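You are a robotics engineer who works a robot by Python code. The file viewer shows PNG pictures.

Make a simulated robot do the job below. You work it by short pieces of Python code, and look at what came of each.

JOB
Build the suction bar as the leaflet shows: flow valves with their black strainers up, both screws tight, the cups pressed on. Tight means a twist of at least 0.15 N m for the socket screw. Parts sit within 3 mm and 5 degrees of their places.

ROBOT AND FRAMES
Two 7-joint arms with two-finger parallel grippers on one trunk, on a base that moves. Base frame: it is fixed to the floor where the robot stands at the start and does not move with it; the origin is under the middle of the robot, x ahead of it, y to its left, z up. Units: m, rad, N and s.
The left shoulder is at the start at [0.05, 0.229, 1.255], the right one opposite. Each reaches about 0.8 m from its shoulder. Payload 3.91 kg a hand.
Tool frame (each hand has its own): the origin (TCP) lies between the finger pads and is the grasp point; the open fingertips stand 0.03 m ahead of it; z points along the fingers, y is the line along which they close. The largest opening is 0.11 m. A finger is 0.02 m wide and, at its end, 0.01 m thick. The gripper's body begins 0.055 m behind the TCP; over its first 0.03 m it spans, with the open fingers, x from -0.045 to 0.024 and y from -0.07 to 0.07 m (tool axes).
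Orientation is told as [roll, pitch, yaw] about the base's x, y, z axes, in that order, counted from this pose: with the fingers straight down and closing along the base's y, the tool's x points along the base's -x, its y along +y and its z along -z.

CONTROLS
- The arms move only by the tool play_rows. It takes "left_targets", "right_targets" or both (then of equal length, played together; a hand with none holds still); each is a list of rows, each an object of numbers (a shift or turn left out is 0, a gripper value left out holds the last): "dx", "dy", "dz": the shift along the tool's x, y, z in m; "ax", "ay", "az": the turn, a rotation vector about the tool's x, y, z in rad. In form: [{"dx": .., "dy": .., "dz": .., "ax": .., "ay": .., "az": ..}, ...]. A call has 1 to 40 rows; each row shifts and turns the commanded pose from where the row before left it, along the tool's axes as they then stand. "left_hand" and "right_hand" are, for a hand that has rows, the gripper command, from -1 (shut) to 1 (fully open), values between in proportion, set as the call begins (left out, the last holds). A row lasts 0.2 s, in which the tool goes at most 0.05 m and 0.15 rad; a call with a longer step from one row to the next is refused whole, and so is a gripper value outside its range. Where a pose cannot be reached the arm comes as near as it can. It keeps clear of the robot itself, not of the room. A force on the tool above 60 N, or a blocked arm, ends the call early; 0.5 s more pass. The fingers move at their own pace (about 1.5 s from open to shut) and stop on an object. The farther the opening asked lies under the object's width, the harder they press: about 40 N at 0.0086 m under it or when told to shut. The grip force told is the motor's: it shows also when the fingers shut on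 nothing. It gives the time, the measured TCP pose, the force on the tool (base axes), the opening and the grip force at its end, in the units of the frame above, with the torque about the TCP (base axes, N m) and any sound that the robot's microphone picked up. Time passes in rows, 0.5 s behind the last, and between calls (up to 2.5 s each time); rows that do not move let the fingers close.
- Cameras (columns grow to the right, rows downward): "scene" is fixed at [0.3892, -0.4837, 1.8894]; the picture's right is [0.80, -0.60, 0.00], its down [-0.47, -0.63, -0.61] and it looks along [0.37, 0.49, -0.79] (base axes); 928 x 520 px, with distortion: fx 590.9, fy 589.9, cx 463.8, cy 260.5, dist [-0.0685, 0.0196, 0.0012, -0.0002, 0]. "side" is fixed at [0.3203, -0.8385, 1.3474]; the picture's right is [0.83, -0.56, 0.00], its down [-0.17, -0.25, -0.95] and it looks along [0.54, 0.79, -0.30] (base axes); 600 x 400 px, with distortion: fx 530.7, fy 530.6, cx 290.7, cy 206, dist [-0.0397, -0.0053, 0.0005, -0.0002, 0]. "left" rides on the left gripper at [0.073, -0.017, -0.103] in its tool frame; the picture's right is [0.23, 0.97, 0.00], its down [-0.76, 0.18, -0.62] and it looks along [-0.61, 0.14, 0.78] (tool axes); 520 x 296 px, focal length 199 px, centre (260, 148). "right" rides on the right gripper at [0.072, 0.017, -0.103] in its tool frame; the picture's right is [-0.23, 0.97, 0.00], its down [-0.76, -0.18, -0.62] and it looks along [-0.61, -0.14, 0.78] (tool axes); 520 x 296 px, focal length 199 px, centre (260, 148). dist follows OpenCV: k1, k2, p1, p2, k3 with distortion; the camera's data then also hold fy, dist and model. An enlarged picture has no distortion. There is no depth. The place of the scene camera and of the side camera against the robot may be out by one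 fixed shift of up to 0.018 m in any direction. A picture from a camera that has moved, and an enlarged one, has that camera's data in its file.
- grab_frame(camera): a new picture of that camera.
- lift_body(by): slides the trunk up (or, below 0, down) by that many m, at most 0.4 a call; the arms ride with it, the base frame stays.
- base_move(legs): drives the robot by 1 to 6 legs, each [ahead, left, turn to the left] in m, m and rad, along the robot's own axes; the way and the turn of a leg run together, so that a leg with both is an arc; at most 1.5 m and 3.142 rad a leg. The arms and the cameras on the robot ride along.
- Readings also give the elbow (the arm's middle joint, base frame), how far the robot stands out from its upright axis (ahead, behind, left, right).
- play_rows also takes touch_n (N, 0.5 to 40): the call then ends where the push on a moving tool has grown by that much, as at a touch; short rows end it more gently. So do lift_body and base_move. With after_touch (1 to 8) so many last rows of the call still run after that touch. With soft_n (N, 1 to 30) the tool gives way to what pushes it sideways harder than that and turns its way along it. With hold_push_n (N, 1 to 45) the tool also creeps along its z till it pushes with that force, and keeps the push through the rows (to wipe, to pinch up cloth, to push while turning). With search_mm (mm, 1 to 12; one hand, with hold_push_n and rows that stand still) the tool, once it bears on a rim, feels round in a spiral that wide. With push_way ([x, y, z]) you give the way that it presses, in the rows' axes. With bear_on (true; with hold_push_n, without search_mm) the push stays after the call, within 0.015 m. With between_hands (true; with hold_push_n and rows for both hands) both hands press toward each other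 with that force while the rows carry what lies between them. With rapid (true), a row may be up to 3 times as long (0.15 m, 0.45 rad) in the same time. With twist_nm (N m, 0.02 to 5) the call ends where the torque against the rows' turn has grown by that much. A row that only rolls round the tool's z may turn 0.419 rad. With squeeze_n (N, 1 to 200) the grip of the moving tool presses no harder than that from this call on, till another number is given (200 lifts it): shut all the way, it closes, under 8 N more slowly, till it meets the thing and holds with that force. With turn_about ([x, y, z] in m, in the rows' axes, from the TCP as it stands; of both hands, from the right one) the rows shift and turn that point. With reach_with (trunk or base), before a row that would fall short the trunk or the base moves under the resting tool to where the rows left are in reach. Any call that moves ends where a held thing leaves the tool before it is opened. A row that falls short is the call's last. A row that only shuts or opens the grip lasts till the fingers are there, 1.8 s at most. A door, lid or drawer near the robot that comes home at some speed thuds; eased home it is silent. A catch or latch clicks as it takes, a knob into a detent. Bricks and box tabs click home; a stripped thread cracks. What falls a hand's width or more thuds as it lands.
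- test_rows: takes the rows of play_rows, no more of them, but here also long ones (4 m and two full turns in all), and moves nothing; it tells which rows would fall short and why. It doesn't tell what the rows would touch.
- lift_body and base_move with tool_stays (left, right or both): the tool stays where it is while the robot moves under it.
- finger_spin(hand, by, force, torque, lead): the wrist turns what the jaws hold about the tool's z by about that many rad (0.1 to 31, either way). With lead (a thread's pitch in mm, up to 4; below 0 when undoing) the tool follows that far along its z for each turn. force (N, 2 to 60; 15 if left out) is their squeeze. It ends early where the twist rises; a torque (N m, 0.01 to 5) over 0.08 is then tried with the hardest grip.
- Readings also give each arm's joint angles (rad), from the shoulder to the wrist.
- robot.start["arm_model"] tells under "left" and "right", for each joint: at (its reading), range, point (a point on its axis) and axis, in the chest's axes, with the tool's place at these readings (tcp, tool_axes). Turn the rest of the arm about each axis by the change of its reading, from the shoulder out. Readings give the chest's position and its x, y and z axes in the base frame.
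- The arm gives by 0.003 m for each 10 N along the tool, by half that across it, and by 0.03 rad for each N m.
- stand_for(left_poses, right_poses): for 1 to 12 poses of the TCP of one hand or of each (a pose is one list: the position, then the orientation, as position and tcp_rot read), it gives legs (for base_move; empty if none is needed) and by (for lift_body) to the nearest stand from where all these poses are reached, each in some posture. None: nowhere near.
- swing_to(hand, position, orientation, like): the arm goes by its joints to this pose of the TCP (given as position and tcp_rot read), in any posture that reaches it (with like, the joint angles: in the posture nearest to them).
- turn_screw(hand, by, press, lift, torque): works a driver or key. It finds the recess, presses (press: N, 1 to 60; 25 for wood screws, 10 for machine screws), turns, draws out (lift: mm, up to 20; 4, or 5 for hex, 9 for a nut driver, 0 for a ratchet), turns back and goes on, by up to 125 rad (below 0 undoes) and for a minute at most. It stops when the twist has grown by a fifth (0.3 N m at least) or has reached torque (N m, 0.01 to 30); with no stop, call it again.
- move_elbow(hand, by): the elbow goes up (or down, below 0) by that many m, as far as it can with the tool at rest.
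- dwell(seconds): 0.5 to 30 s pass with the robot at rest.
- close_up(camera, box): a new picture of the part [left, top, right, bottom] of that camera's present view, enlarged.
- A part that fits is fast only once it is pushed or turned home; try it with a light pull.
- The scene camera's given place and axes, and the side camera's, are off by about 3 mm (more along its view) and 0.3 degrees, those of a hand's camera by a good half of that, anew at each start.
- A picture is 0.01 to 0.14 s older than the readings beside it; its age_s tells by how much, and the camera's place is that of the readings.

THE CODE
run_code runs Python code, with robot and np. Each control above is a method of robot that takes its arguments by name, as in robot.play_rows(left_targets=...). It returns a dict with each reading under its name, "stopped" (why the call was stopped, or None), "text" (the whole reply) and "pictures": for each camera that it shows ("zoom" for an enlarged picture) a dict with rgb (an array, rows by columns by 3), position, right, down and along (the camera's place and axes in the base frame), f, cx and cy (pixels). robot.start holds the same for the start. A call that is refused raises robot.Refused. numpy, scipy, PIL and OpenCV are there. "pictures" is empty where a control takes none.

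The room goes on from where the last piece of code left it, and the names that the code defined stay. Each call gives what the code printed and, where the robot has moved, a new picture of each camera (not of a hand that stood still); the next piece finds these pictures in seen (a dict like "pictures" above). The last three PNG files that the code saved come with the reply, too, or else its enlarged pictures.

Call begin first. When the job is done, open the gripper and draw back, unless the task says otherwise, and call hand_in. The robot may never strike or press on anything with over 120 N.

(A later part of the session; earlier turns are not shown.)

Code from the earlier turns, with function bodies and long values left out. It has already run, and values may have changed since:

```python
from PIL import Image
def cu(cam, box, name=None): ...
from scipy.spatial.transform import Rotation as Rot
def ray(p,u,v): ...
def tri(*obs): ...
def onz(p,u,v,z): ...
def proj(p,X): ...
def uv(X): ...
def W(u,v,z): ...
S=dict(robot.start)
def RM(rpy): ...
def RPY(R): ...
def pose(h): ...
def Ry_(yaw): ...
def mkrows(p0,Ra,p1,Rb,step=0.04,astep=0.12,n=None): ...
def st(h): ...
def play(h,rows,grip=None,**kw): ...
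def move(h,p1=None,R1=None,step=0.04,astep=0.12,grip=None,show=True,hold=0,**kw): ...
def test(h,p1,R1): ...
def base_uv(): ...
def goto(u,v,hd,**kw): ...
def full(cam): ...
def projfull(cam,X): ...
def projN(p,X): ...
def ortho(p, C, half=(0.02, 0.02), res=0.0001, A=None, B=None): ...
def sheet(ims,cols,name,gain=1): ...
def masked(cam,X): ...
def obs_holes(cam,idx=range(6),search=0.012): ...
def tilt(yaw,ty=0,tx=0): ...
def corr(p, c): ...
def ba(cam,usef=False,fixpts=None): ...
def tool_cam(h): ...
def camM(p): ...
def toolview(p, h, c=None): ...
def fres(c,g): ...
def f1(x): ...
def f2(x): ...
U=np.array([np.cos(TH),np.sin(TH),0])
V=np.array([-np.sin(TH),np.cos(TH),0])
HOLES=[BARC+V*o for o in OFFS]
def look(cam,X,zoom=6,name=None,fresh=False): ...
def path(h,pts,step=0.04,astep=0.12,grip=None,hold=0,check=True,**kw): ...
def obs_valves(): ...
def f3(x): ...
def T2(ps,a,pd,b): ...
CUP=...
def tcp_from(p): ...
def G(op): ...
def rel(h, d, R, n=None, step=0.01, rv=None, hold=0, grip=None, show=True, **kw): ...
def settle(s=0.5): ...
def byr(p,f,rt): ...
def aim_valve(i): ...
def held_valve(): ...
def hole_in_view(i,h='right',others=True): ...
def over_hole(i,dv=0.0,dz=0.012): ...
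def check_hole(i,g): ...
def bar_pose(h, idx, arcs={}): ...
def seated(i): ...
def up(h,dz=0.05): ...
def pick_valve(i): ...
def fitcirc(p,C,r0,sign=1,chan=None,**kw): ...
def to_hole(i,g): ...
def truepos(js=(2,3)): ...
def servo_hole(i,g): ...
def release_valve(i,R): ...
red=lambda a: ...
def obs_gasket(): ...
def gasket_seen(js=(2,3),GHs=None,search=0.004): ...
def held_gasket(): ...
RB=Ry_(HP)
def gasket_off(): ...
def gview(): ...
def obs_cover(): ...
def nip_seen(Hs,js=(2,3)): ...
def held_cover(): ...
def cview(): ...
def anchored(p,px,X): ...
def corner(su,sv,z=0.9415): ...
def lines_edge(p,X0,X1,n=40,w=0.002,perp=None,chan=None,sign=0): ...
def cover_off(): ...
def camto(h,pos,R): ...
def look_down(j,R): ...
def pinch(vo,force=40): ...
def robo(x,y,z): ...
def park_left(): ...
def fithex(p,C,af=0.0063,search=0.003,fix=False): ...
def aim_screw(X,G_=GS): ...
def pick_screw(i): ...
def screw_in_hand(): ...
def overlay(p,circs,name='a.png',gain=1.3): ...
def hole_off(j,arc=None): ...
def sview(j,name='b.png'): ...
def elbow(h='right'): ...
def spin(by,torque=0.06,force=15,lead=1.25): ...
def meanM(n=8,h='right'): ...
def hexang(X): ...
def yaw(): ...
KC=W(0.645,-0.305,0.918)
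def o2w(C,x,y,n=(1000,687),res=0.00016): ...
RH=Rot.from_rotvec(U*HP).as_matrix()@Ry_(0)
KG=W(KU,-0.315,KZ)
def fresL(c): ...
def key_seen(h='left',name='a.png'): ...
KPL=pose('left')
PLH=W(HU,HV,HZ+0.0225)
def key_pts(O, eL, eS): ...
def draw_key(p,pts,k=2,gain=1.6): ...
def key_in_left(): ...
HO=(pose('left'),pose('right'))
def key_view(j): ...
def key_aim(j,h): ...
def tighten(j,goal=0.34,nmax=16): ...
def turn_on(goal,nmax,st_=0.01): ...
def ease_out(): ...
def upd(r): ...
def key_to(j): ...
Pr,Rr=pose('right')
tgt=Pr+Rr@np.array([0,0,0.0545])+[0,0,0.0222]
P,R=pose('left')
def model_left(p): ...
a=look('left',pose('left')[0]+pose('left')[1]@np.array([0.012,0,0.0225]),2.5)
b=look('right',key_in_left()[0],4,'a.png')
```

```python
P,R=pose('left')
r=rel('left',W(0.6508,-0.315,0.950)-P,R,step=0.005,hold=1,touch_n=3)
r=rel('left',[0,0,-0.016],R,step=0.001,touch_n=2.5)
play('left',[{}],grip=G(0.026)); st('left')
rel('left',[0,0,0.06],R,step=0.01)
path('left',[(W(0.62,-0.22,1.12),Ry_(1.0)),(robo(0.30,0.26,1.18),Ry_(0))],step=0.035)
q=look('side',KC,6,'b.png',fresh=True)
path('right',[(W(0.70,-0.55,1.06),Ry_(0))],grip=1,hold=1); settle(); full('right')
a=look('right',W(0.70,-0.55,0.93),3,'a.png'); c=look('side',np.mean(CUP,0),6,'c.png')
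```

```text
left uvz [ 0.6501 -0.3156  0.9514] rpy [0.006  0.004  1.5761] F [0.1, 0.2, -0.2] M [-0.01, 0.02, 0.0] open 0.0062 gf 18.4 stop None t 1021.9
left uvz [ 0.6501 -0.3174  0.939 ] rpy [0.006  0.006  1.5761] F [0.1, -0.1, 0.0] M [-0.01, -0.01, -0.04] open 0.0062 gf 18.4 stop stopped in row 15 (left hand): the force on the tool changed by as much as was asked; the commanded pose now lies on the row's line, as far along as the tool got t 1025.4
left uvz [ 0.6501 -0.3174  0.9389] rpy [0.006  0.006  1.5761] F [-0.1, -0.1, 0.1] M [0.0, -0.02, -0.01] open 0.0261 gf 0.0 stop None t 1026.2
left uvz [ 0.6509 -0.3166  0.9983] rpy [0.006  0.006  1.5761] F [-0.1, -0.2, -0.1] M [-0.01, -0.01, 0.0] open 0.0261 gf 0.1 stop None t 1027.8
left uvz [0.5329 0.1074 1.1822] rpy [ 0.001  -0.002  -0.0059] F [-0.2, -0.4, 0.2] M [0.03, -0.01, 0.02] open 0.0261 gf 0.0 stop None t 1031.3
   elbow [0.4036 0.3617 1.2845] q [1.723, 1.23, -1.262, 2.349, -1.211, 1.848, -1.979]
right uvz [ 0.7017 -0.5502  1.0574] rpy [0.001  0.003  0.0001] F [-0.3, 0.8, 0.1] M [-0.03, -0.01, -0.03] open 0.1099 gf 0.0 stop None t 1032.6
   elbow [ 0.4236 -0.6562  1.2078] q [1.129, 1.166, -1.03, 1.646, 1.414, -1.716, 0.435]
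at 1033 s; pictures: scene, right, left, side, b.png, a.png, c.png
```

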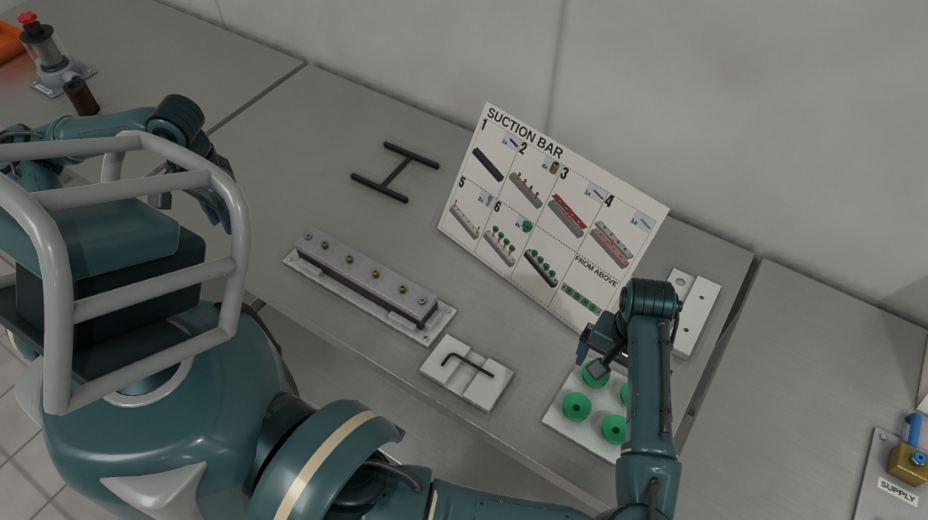

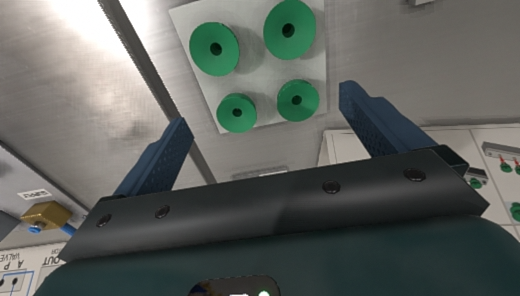

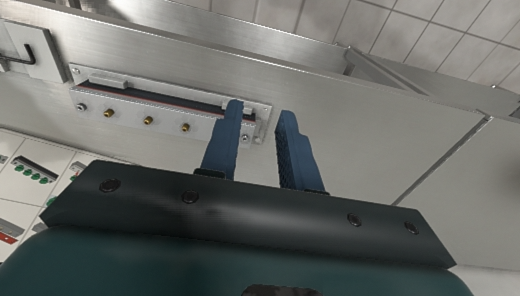

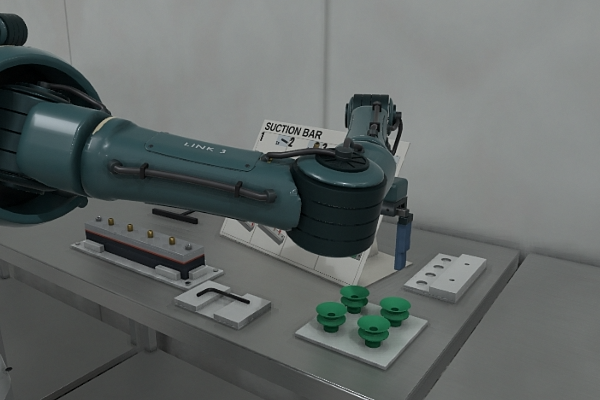

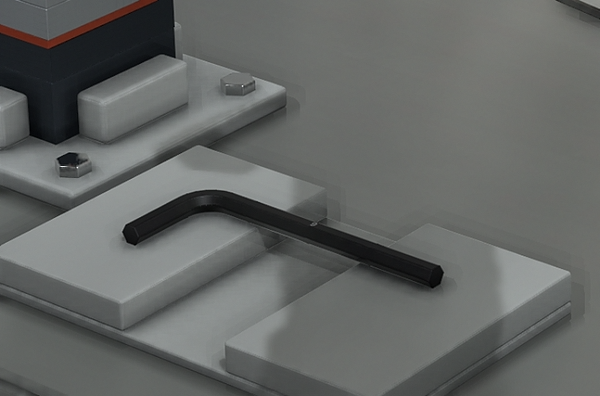

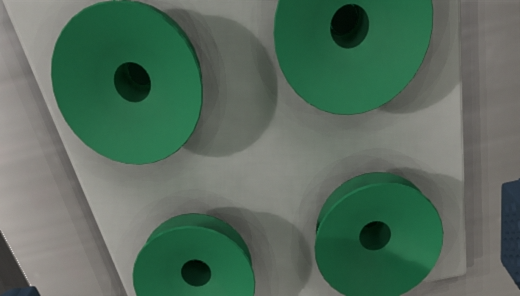

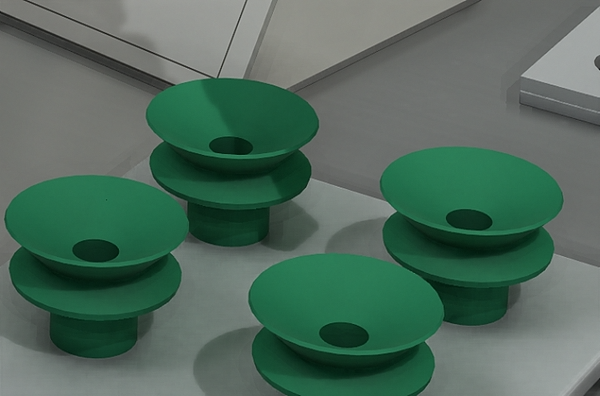

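```python
st('right'); st('left')
for c in ['scene','right','side']:
    p=full(c)
from PIL import Image
for c in ['scene','right','side']:
    p=robot.grab_frame(camera=c)['pictures'][c]
    Image.fromarray(p['rgb']).resize((p['rgb'].shape[1]*2,p['rgb'].shape[0]*2)).save(f'/tmp/v_{c}.png')
```

```text
right uvz [ 0.7018 -0.5501  1.0576] rpy [ 0.001   0.003  -0.0019] F [-0.2, -0.1, -1.4] M [0.01, -0.01, -0.02] open 0.1099 gf 0.1 stop None t 1033.1
left uvz [0.5333 0.109  1.1811] rpy [ 0.002  -0.002  -0.0019] F [-0.5, 0.1, 0.1] M [-0.02, 0.04, 0.01] open 0.0261 gf 0.0 stop None t 1033.1
at 1033 s; pictures: v_scene.png, v_right.png, v_side.png
```

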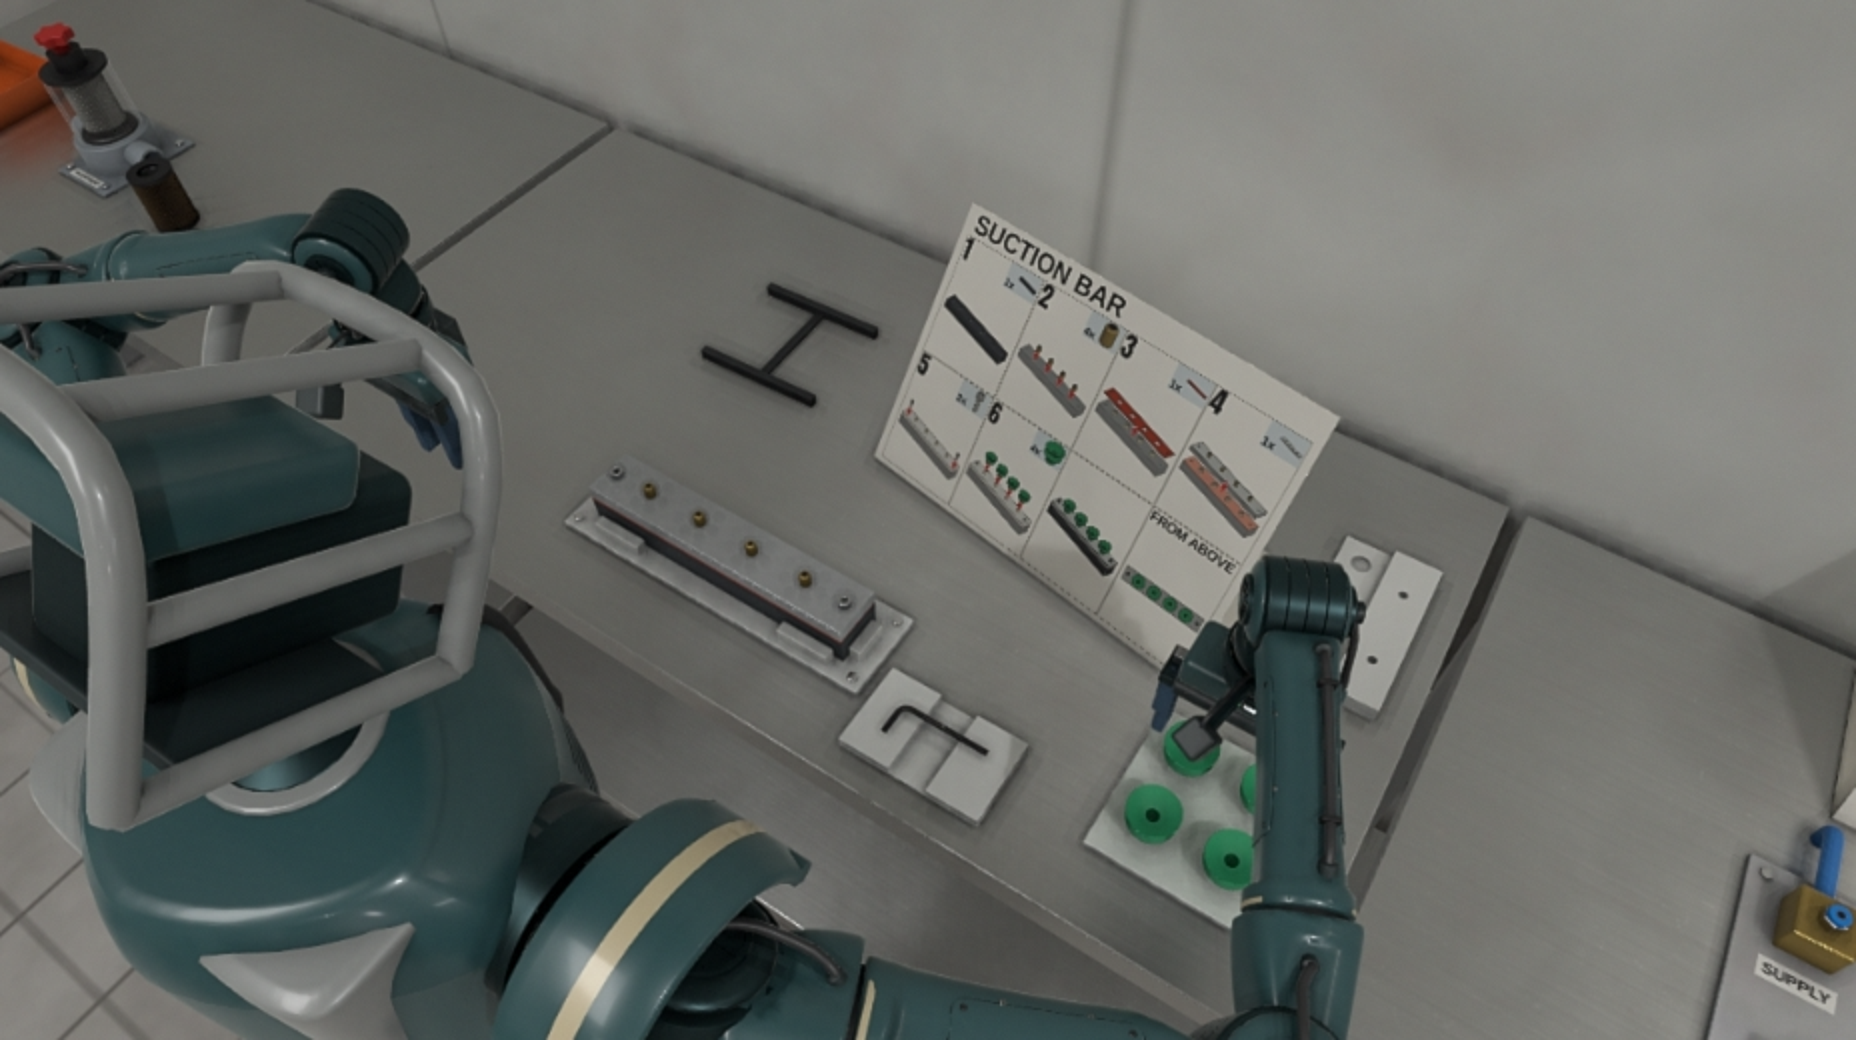

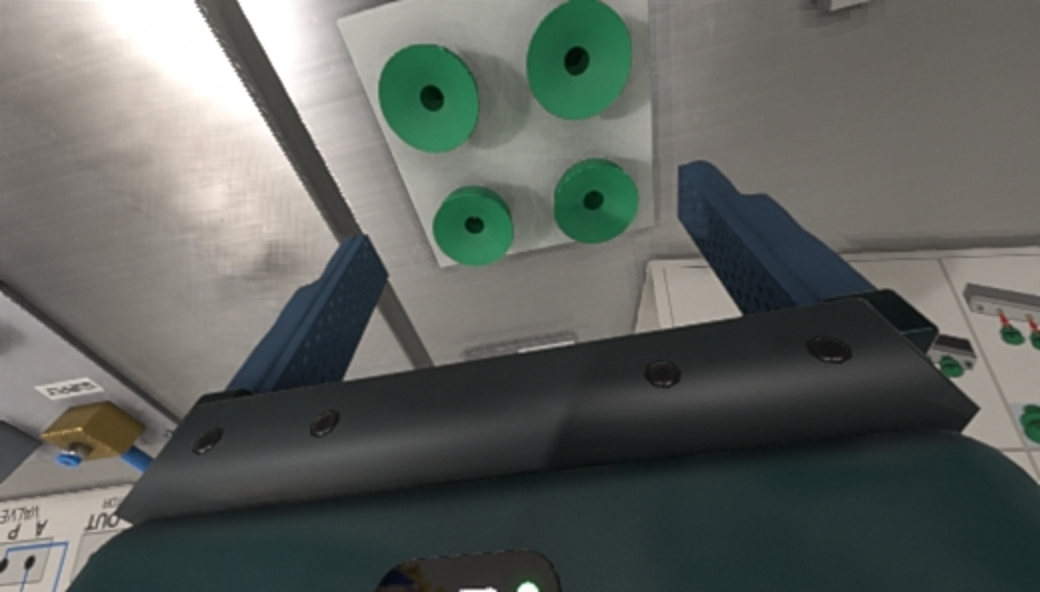

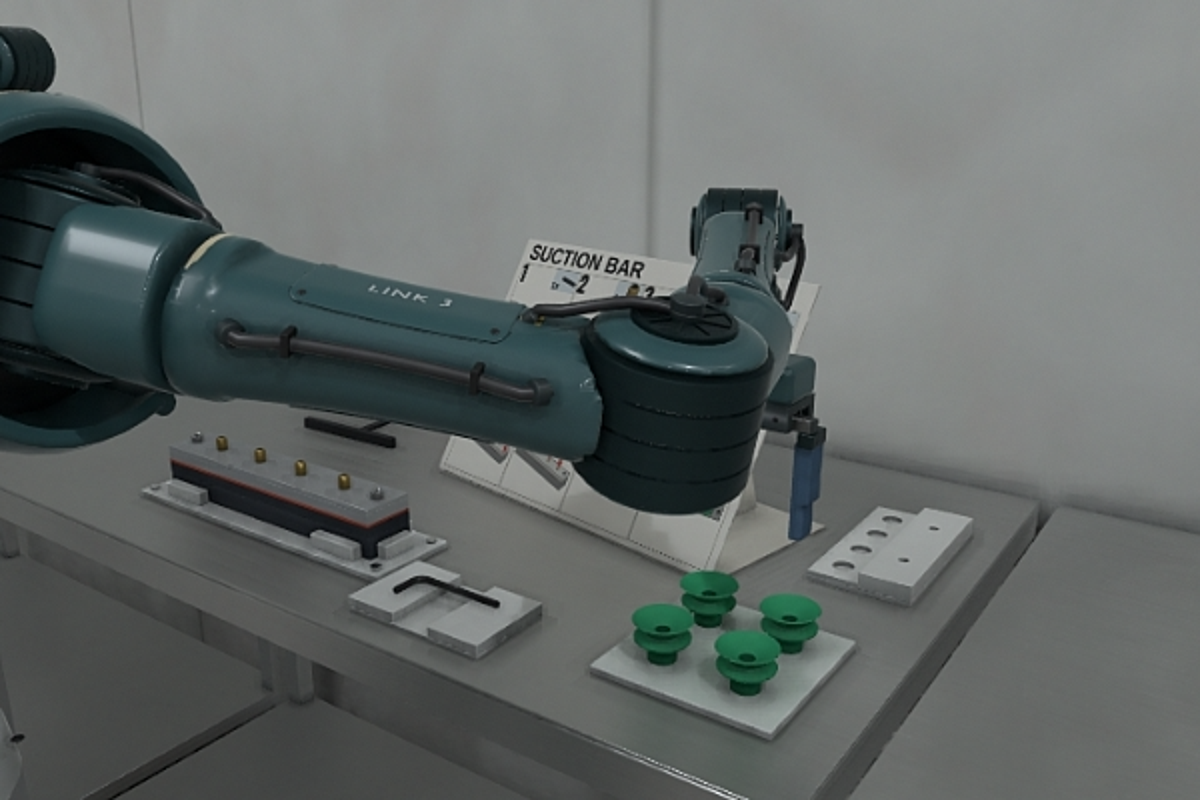

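```python
print(CUP)
C0=W(0.6716,-0.5146,0.930)
ps=look('side',W(0.671,-0.55,0.928),6,name='/tmp/a.png',fresh=True)
Image.fromarray(np.clip(ps['rgb']*1.5,0,255).astype(np.uint8)).resize((1500,1000),Image.BICUBIC).save('/tmp/a.png')
z=robot.close_up(camera='scene',box=[470,200,625,287])['pictures']['zoom']
Image.fromarray(np.clip(z['rgb']*1.4,0,255).astype(np.uint8)).resize((1856,1040),Image.BICUBIC).save('/tmp/b.png')
pr=look('right',W(0.6716,-0.5146,0.935),4,name='/tmp/c.png',fresh=True)
```

```text
[array([ 0.8088, -0.2484,  0.9334]), array([ 0.8788, -0.2231,  0.9346]), array([ 0.9049, -0.2932,  0.9339]), array([ 0.8346, -0.3191,  0.9335])]
at 1033 s; pictures: a.png, b.png, c.png
```

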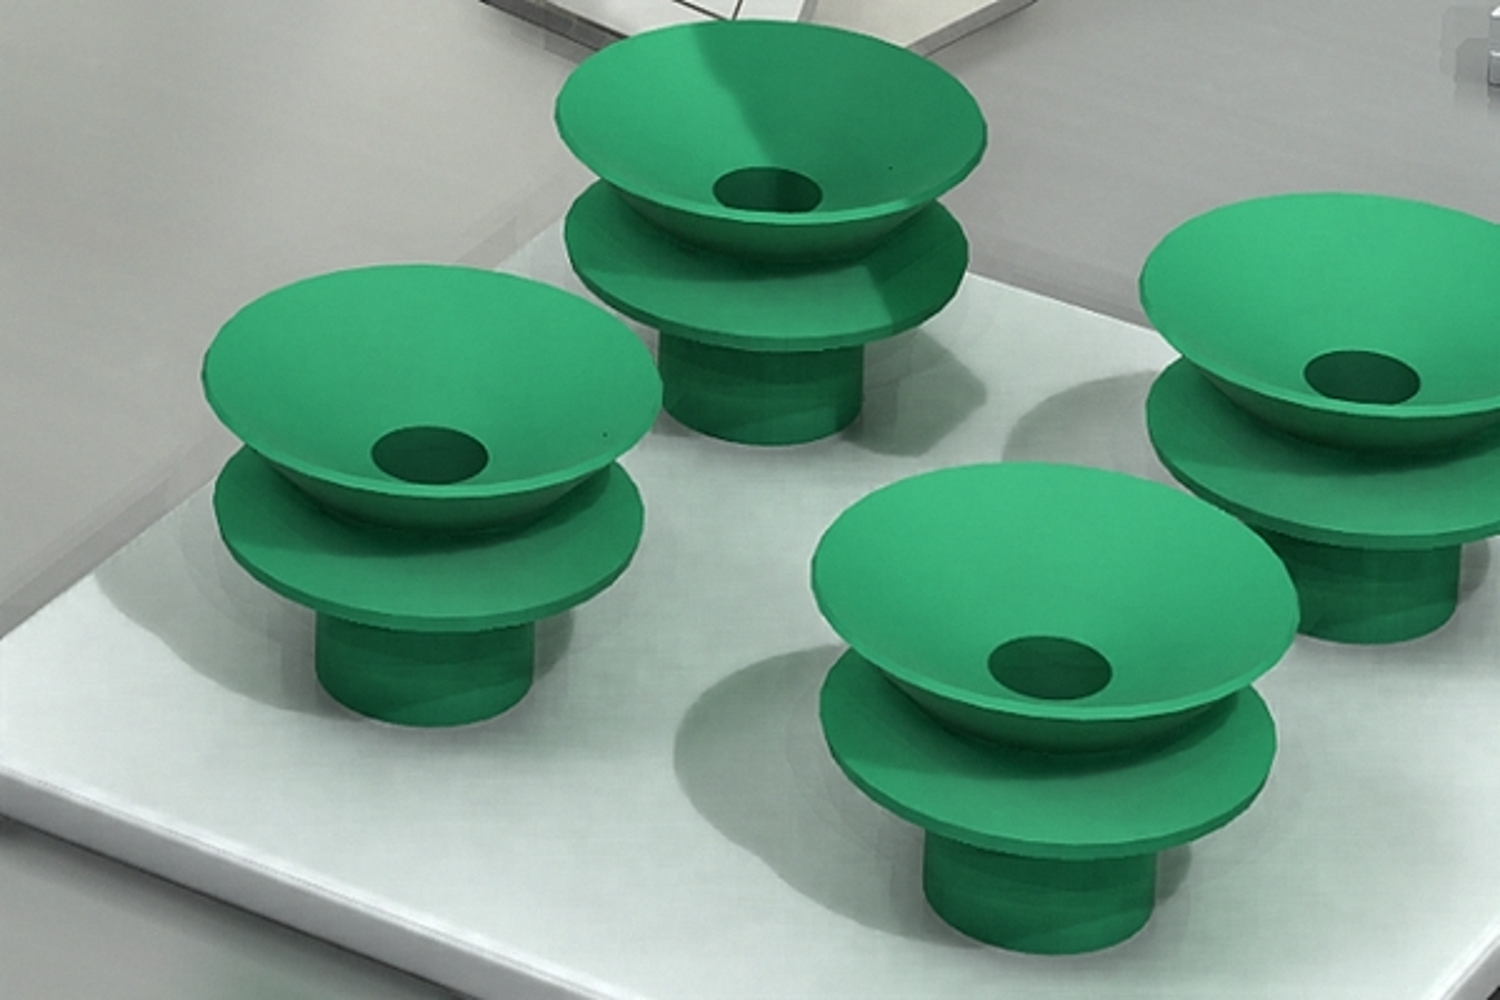

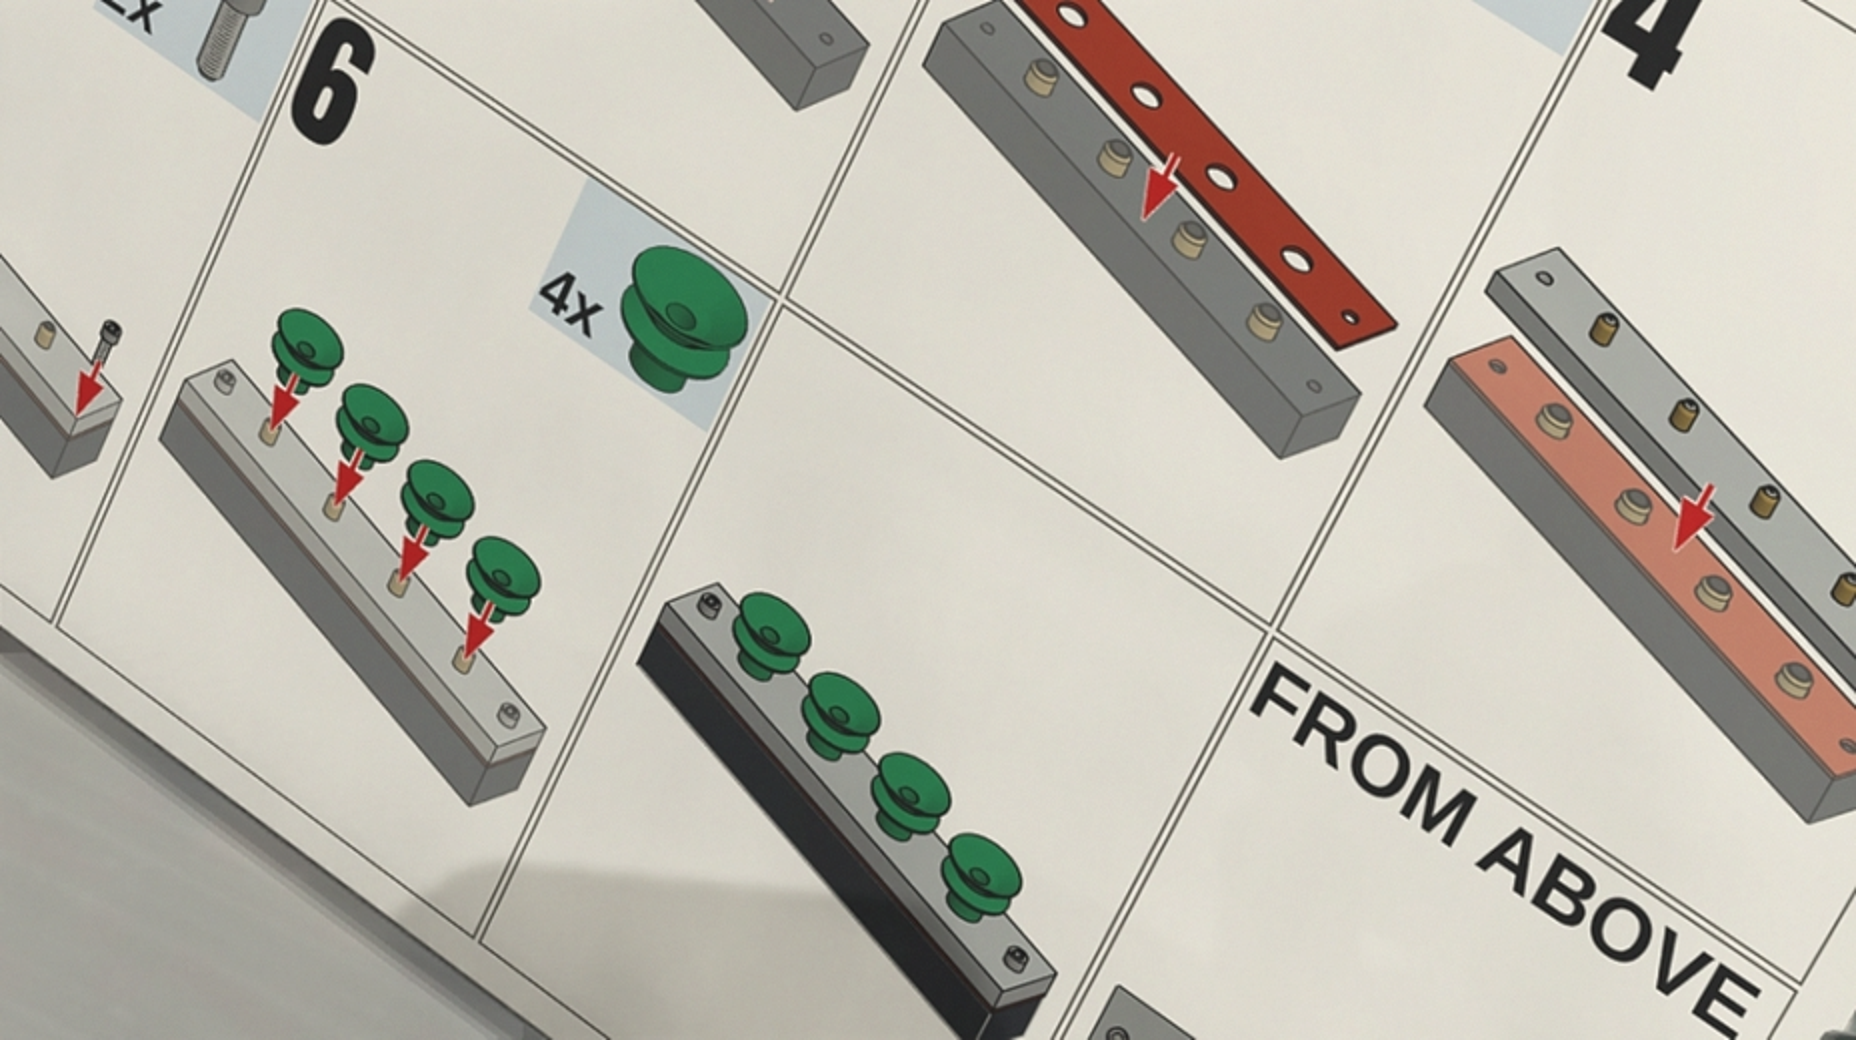

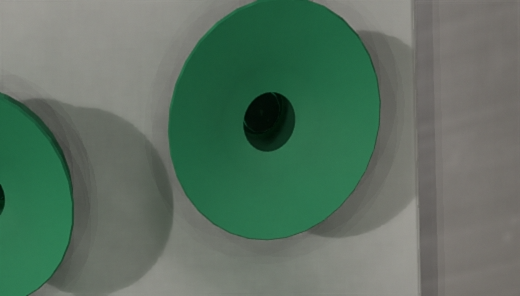

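```python
from scipy.optimize import least_squares
def ext(p,C,r):
    a=np.linspace(0,2*np.pi,720)
    P=np.array([proj(p,C+r*np.array([np.cos(t),np.sin(t),0])) for t in a])
    return np.array([P[:,0].min(),P[:,0].max(),P[:,1].min(),P[:,1].max()])
sc=2.5
def px(x): return (x+0.5)/sc-0.5
c=CUP[0]
def solve(obs):
    def f(x):
        e=ext(ps,np.array([c[0]+x[2]*ps['right'][0],c[1]+x[2]*ps['right'][1],x[0]]),x[1])
        return [e[i]-px(o) for i,o in enumerate(obs) if o is not None]
    r=least_squares(f,[0.93,0.02,0],x_scale=0.001,diff_step=None)
    return r.x.round(4),r.fun.round(2)
print('lip',solve([202,662,264,498]))
print('flange top',solve([213,645,None,617]),'bottom',solve([213,645,None,630]))
print('stem',solve([316,532,None,727]))
print('hole',solve([371,488,426,485]))
```

```text
lip (array([0.9424, 0.0252, 0.0001]), array([-0.97,  0.97,  2.07, -1.96]))
flange top (array([0.9268, 0.0235, 0.0001]), array([-0., -0.,  0.])) bottom (array([0.9252, 0.0235, 0.0002]), array([ 0.,  0., -0.]))
stem (array([0.9066, 0.0118, 0.0001]), array([ 0.,  0., -0.]))
hole (array([0.933 , 0.0064, 0.0001]), array([-0.12,  0.12,  0.25, -0.25]))
at 1033 s; pictures: none, as the robot has not moved
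```

```python
for c in CUP:
    print(uv(c), test('right',np.array([c[0],c[1],0.948]),RB))
for j in range(1,5):
    h=HOLES[j]; print(uv(h), test('right',np.array([h[0],h[1],0.995]),RB))
print(test('left',W(0.50,0.27,1.18),Ry_(0)))
```

```text
[ 0.6716 -0.5146  0.9334] every row is in reach
[ 0.746  -0.5154  0.9346] every row is in reach
[ 0.746  -0.5902  0.9339] every row is in reach
[ 0.6711 -0.5899  0.9335] every row is in reach
[0.6903 0.0696 0.9415] right hand would fall short: row 13 (row 13: joint 2 at its end (1 is at the shoulder); short by 0.033 m and 0.087 rad; no clear posture reaches the last pose from here; it does with the base 0.071 m ahead and 0.071 to the left; it does with the tool turned by [0.244, 0.087, 0.0] rad about the base axes; with reach_with the robot looks for a place from which the rows are in reach)
[0.6903 0.0032 0.9415] every row is in reach
[ 0.6903 -0.0632  0.9415] every row is in reach
[ 0.6903 -0.1296  0.9415] every row is in reach
every row is in reach
at 1033 s; pictures: scene, side
```

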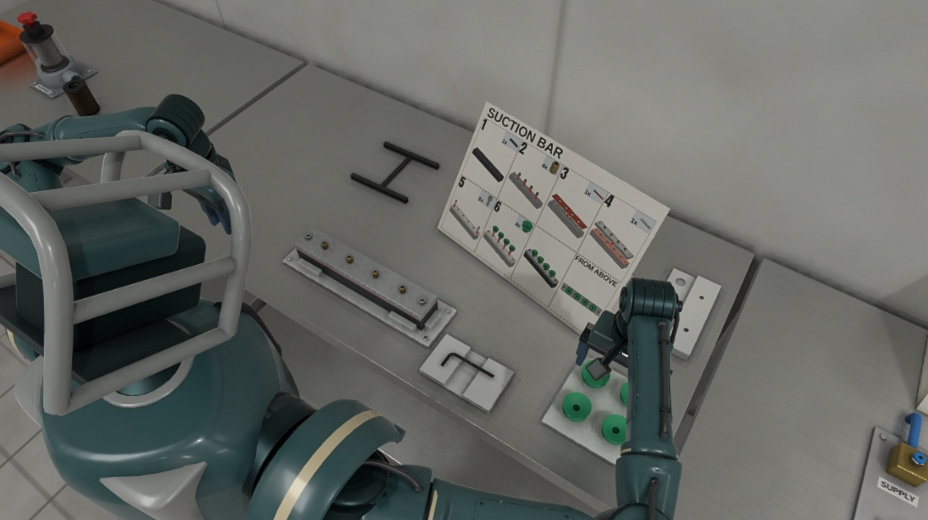

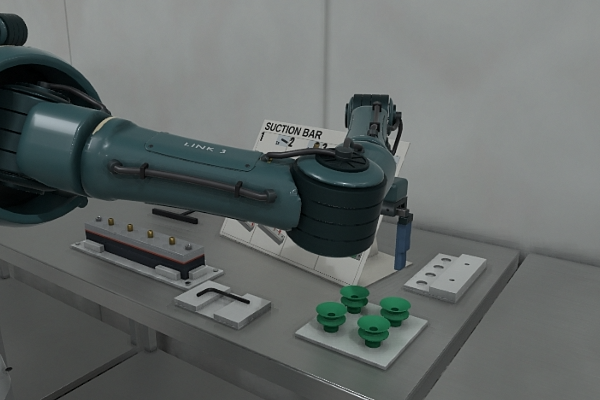

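```python
path('left',[(W(0.50,0.27,1.18),Ry_(0))],grip=1.0)
c=CUP[0]
path('right',[(np.array([c[0],c[1],1.02]),RB)],grip=G(0.068),hold=2,step=0.02)
settle(0.5)
def gchan(a): return np.clip(a[...,1]-0.5*(a[...,0]+a[...,2]),0,40)*4
full('right')
pr=look('right',np.array([c[0],c[1],0.938]),3.5,name='/tmp/c.png',fresh=True)
fh=fitcirc(pr,np.array([c[0],c[1],0.933]),0.0064,search=0.005,dr=0.0008)
print(uv(fh['C']),fh)
fl=fitcirc(pr,np.array([fh['C'][0],fh['C'][1],0.943]),0.025,sign=-1,chan=gchan,search=0.0,dr=0.002)
print(uv(fl['C']),fl)
overlay(pr,[(fh['C'],fh['r'],(255,0,0)),(fl['C'],fl['r'],(255,255,0))],name='/tmp/a.png')
print(uv(tcp_from(pr)[0]))
```

```text
left uvz [0.5017 0.2698 1.1797] rpy [ 0.001   0.002  -0.0049] F [0.0, 0.6, 0.2] M [0.01, 0.01, -0.01] open 0.1099 gf 0.0 stop None t 1034.6
   elbow [0.2484 0.3853 1.2559] q [1.66, 1.745, -1.21, 2.206, -1.306, 1.939, -2.649]
right uvz [ 0.6723 -0.5142  1.0225] rpy [0.     0.002  1.5751] F [0.4, -0.6, -0.1] M [-0.02, -0.01, 0.01] open 0.0684 gf 0.0 stop None t 1037.9
   elbow [ 0.4077 -0.6644  1.2048] q [1.105, 1.215, -1.133, 1.827, 1.415, -1.611, -0.99]
[ 0.6694 -0.5127  0.933 ] {'C': array([ 0.8061, -0.2473,  0.933 ]), 'r': np.float64(0.006373247601075281), 'px': array([270.6153, 138.6926]), 'q': 1.0, 'med': 0.004735311768170377}
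[ 0.6693 -0.513   0.943 ] {'C': array([ 0.8062, -0.2476,  0.943 ]), 'r': np.float64(0.025080225266707775), 'px': array([270.8661, 151.1837]), 'q': 0.75, 'med': 0.0621730059793546}
[ 0.6711 -0.5145  1.0242]
at 1038 s; pictures: scene, right, left, side, c.png, a.png
```

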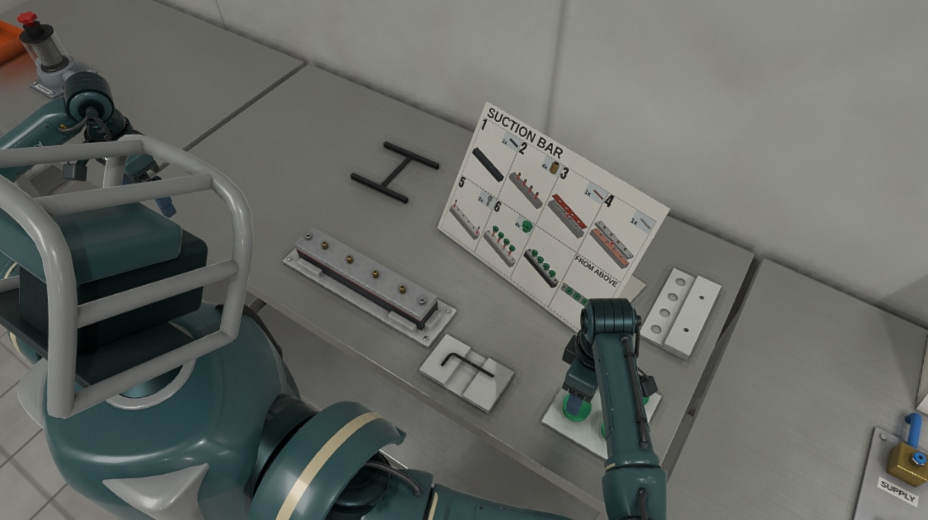

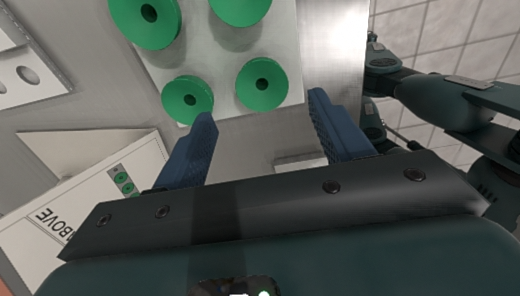

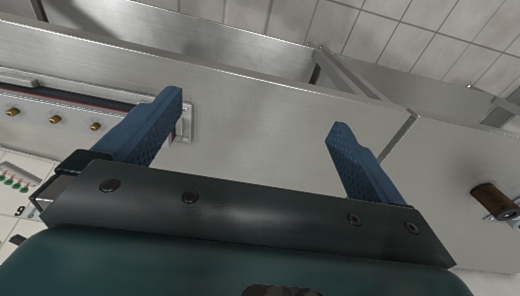

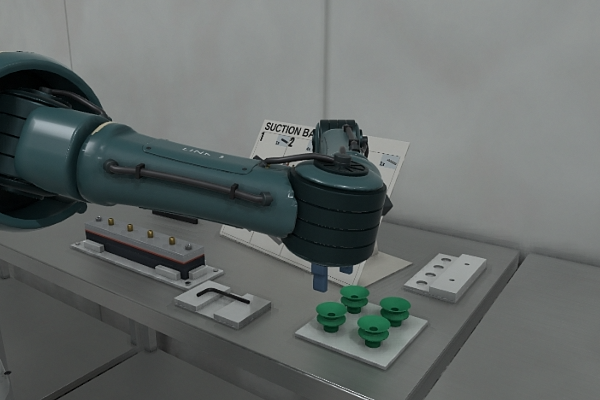

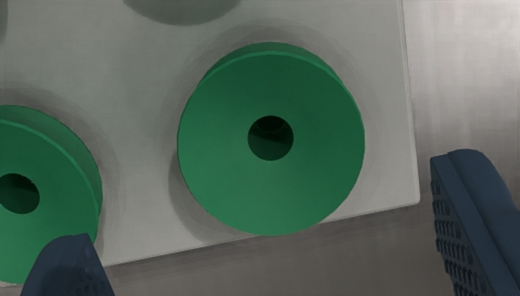

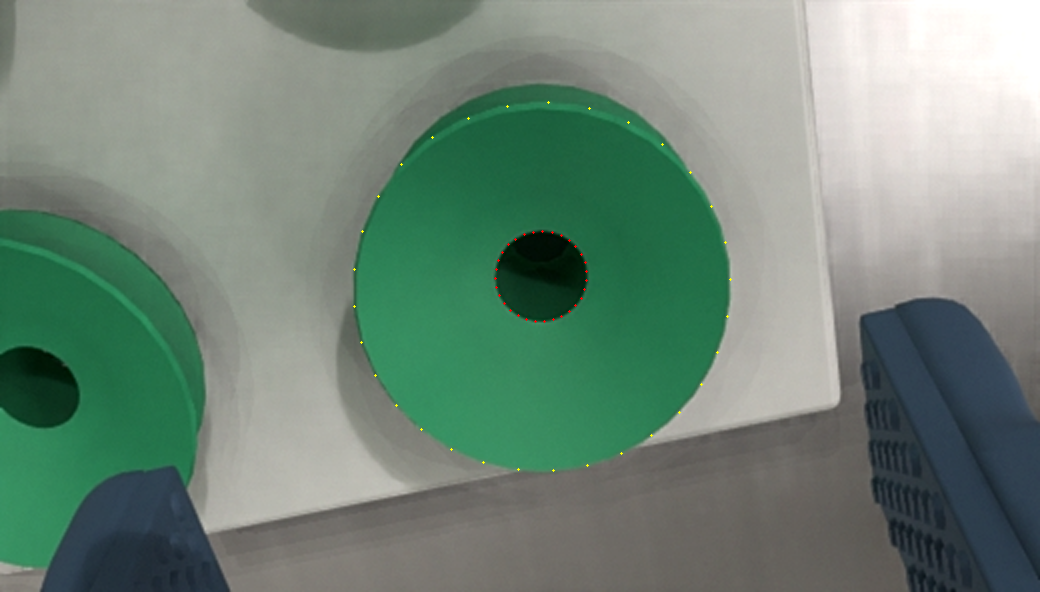

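```python
RH=0.00637
def cupm(Xh,zoom=3.0,name='/tmp/a.png',search=0.005):
    # Xh: guess of the hole-rim centre (base). returns hole & lip centres in the tool frame, the tool's pose from the picture
    full('right')
    p=look('right',Xh+np.array([0,0,0.005]),zoom,name='/tmp/c.png',fresh=True)
    fh=fitcirc(p,Xh,RH,search=search,dr=0.0008)
    Ch=byr(p,fh,RH)
    fl=fitcirc(p,Ch+np.array([0,0,0.010]),0.025,sign=-1,chan=gchan,search=0.0,dr=0.0015)
    Cl=byr(p,fl,0.02508)
    t,R=tcp_from(p)
    overlay(p,[(fh['C'],fh['r'],(255,0,0)),(fl['C'],fl['r'],(255,255,0))],name=name)
    h_t=R.T@(Ch-t); l_t=R.T@(Cl-t)
    print('hole tool mm',(h_t*1000).round(2),'q',fh['q'],' lip tool mm',(l_t*1000).round(2),'q',fl['q'],' hole uv',uv(Ch),'tcp',uv(t))
    return dict(h=h_t,l=l_t,Ch=Ch,Cl=Cl,t=t,R=R,p=p)
m=cupm(fh['C'])
d=m['Ch']-m['t']; d[2]+=0.010+0.037
rel('right',d,RB,step=0.008,hold=3,grip=G(0.060))
settle(0.5)
m=cupm(m['Ch'],zoom=2.5)
full('side'); ps=look('side',m['Ch']+np.array([0,0,0.03]),5,name='/tmp/b.png',fresh=True)
Image.fromarray(np.clip(ps['rgb']*1.5,0,255).astype(np.uint8)).resize((1200,800),Image.BICUBIC).save('/tmp/b.png')
```

```text
hole tool mm [-2.39  1.43 91.65] q 1.0  lip tool mm [-1.78  1.53 81.11] q 0.75  hole uv [ 0.6694 -0.5125  0.9325] tcp [ 0.6711 -0.5145  1.0242]
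right uvz [ 0.6704 -0.5115  0.9787] rpy [0.     0.002  1.5751] F [0.2, 0.5, -0.3] M [0.0, 0.0, -0.01] open 0.0596 gf 0.1 stop None t 1040.3
hole tool mm [ 1.11 -0.53 47.23] q 1.0  lip tool mm [ 1.27 -0.51 37.55] q 0.6944444444444444  hole uv [ 0.6709 -0.5124  0.9341] tcp [ 0.6704 -0.5111  0.9813]
at 1041 s; pictures: scene, right, side, c.png, a.png, b.png
```

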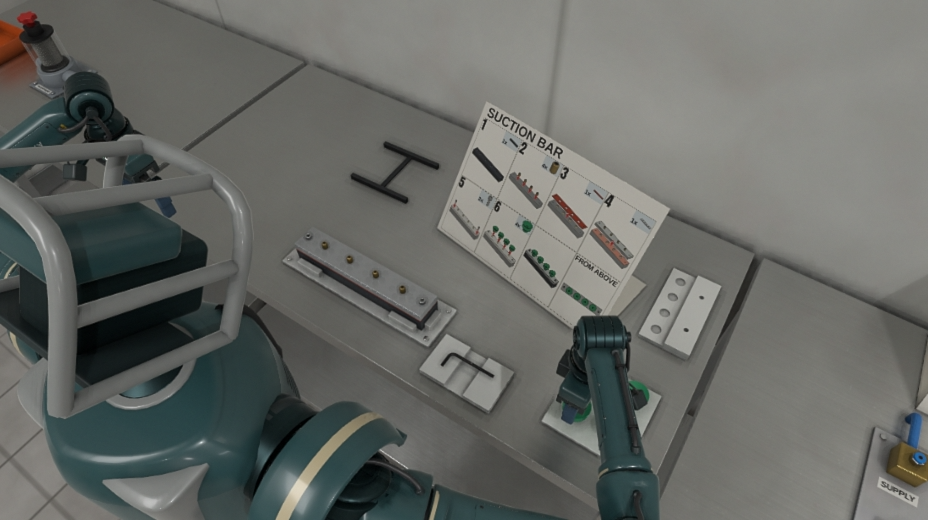

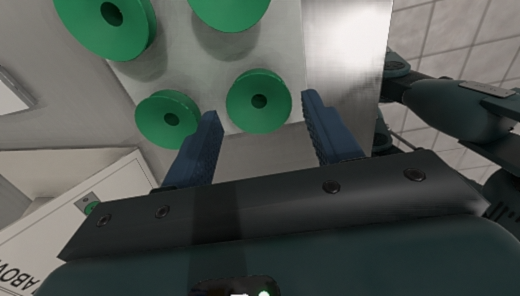

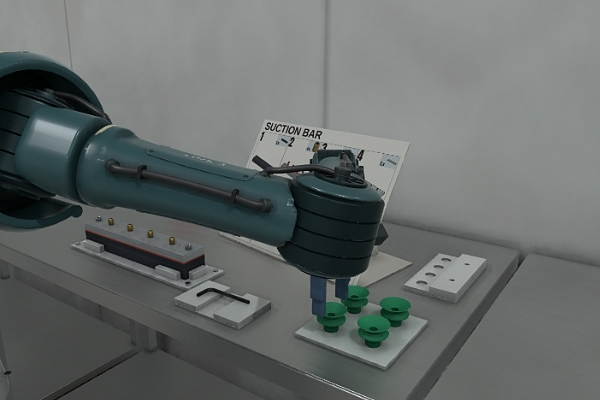

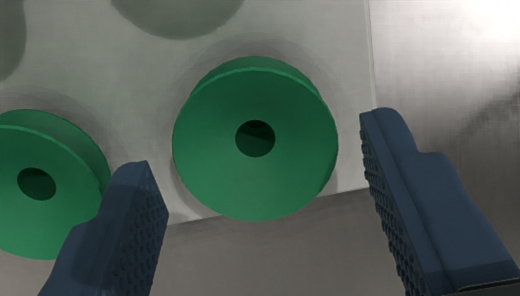

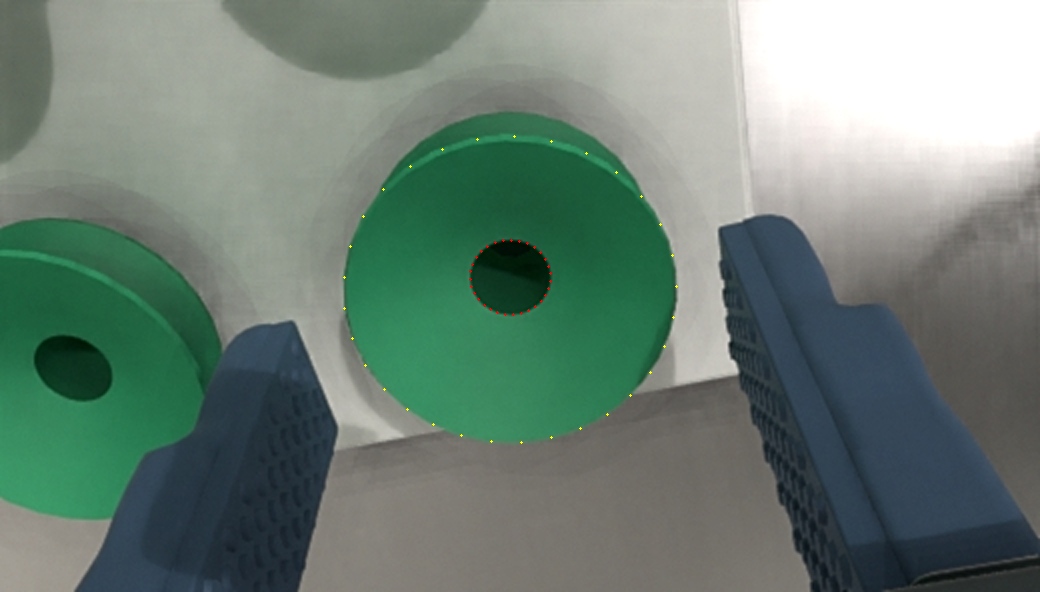

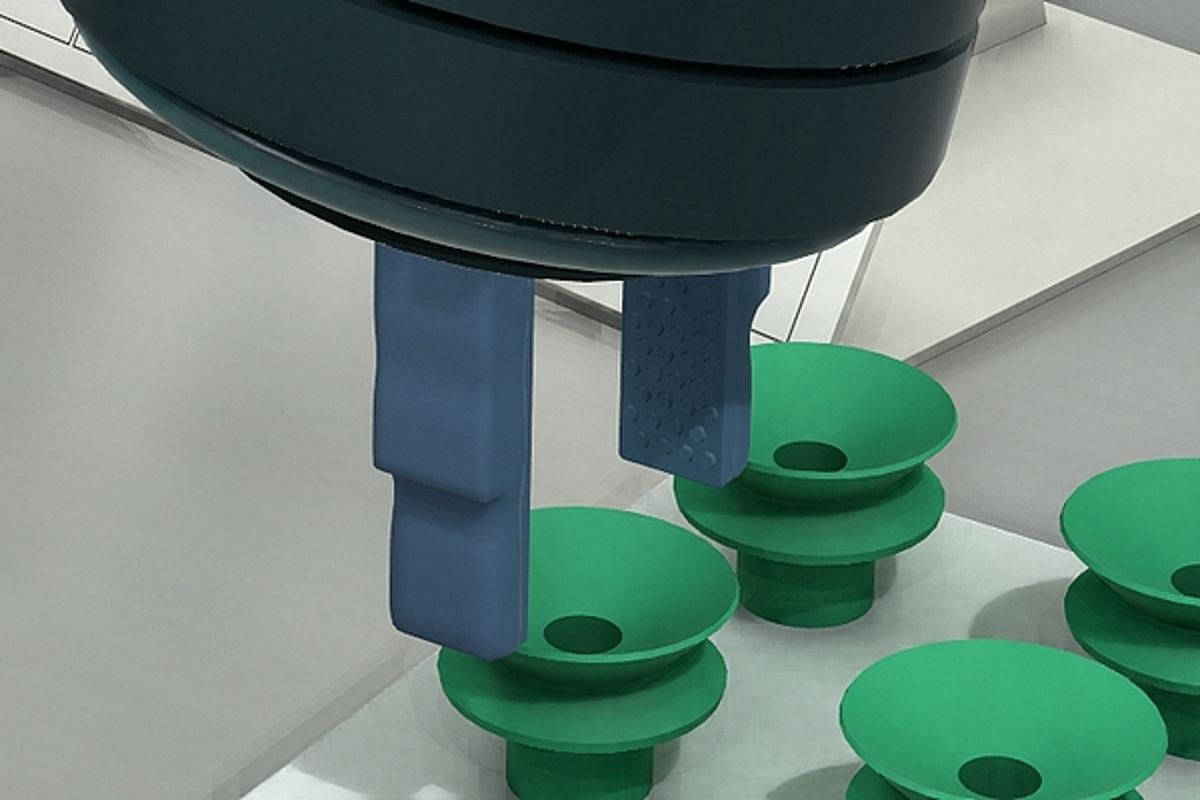

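```python
d=RB@np.array([m['h'][0],m['h'][1],m['l'][2]-0.005])
rel('right',d,RB,step=0.004,hold=2,touch_n=4)
settle(0.5)
m=cupm(m['Ch'],zoom=2.2)
```

```text
right uvz [ 0.6692 -0.5133  0.9449] rpy [0.     0.002  1.5751] F [0.0, -0.9, -0.8] M [0.0, 0.03, 0.03] open 0.0596 gf 0.0 stop None t 1043.2
hole tool mm [-0.1  -0.76 13.27] q 1.0  lip tool mm [-0.12 -0.84  3.92] q 0.5833333333333334  hole uv [ 0.6705 -0.5137  0.9326] tcp [ 0.6697 -0.5137  0.9459]
at 1044 s; pictures: scene, right, side, c.png, a.png
```

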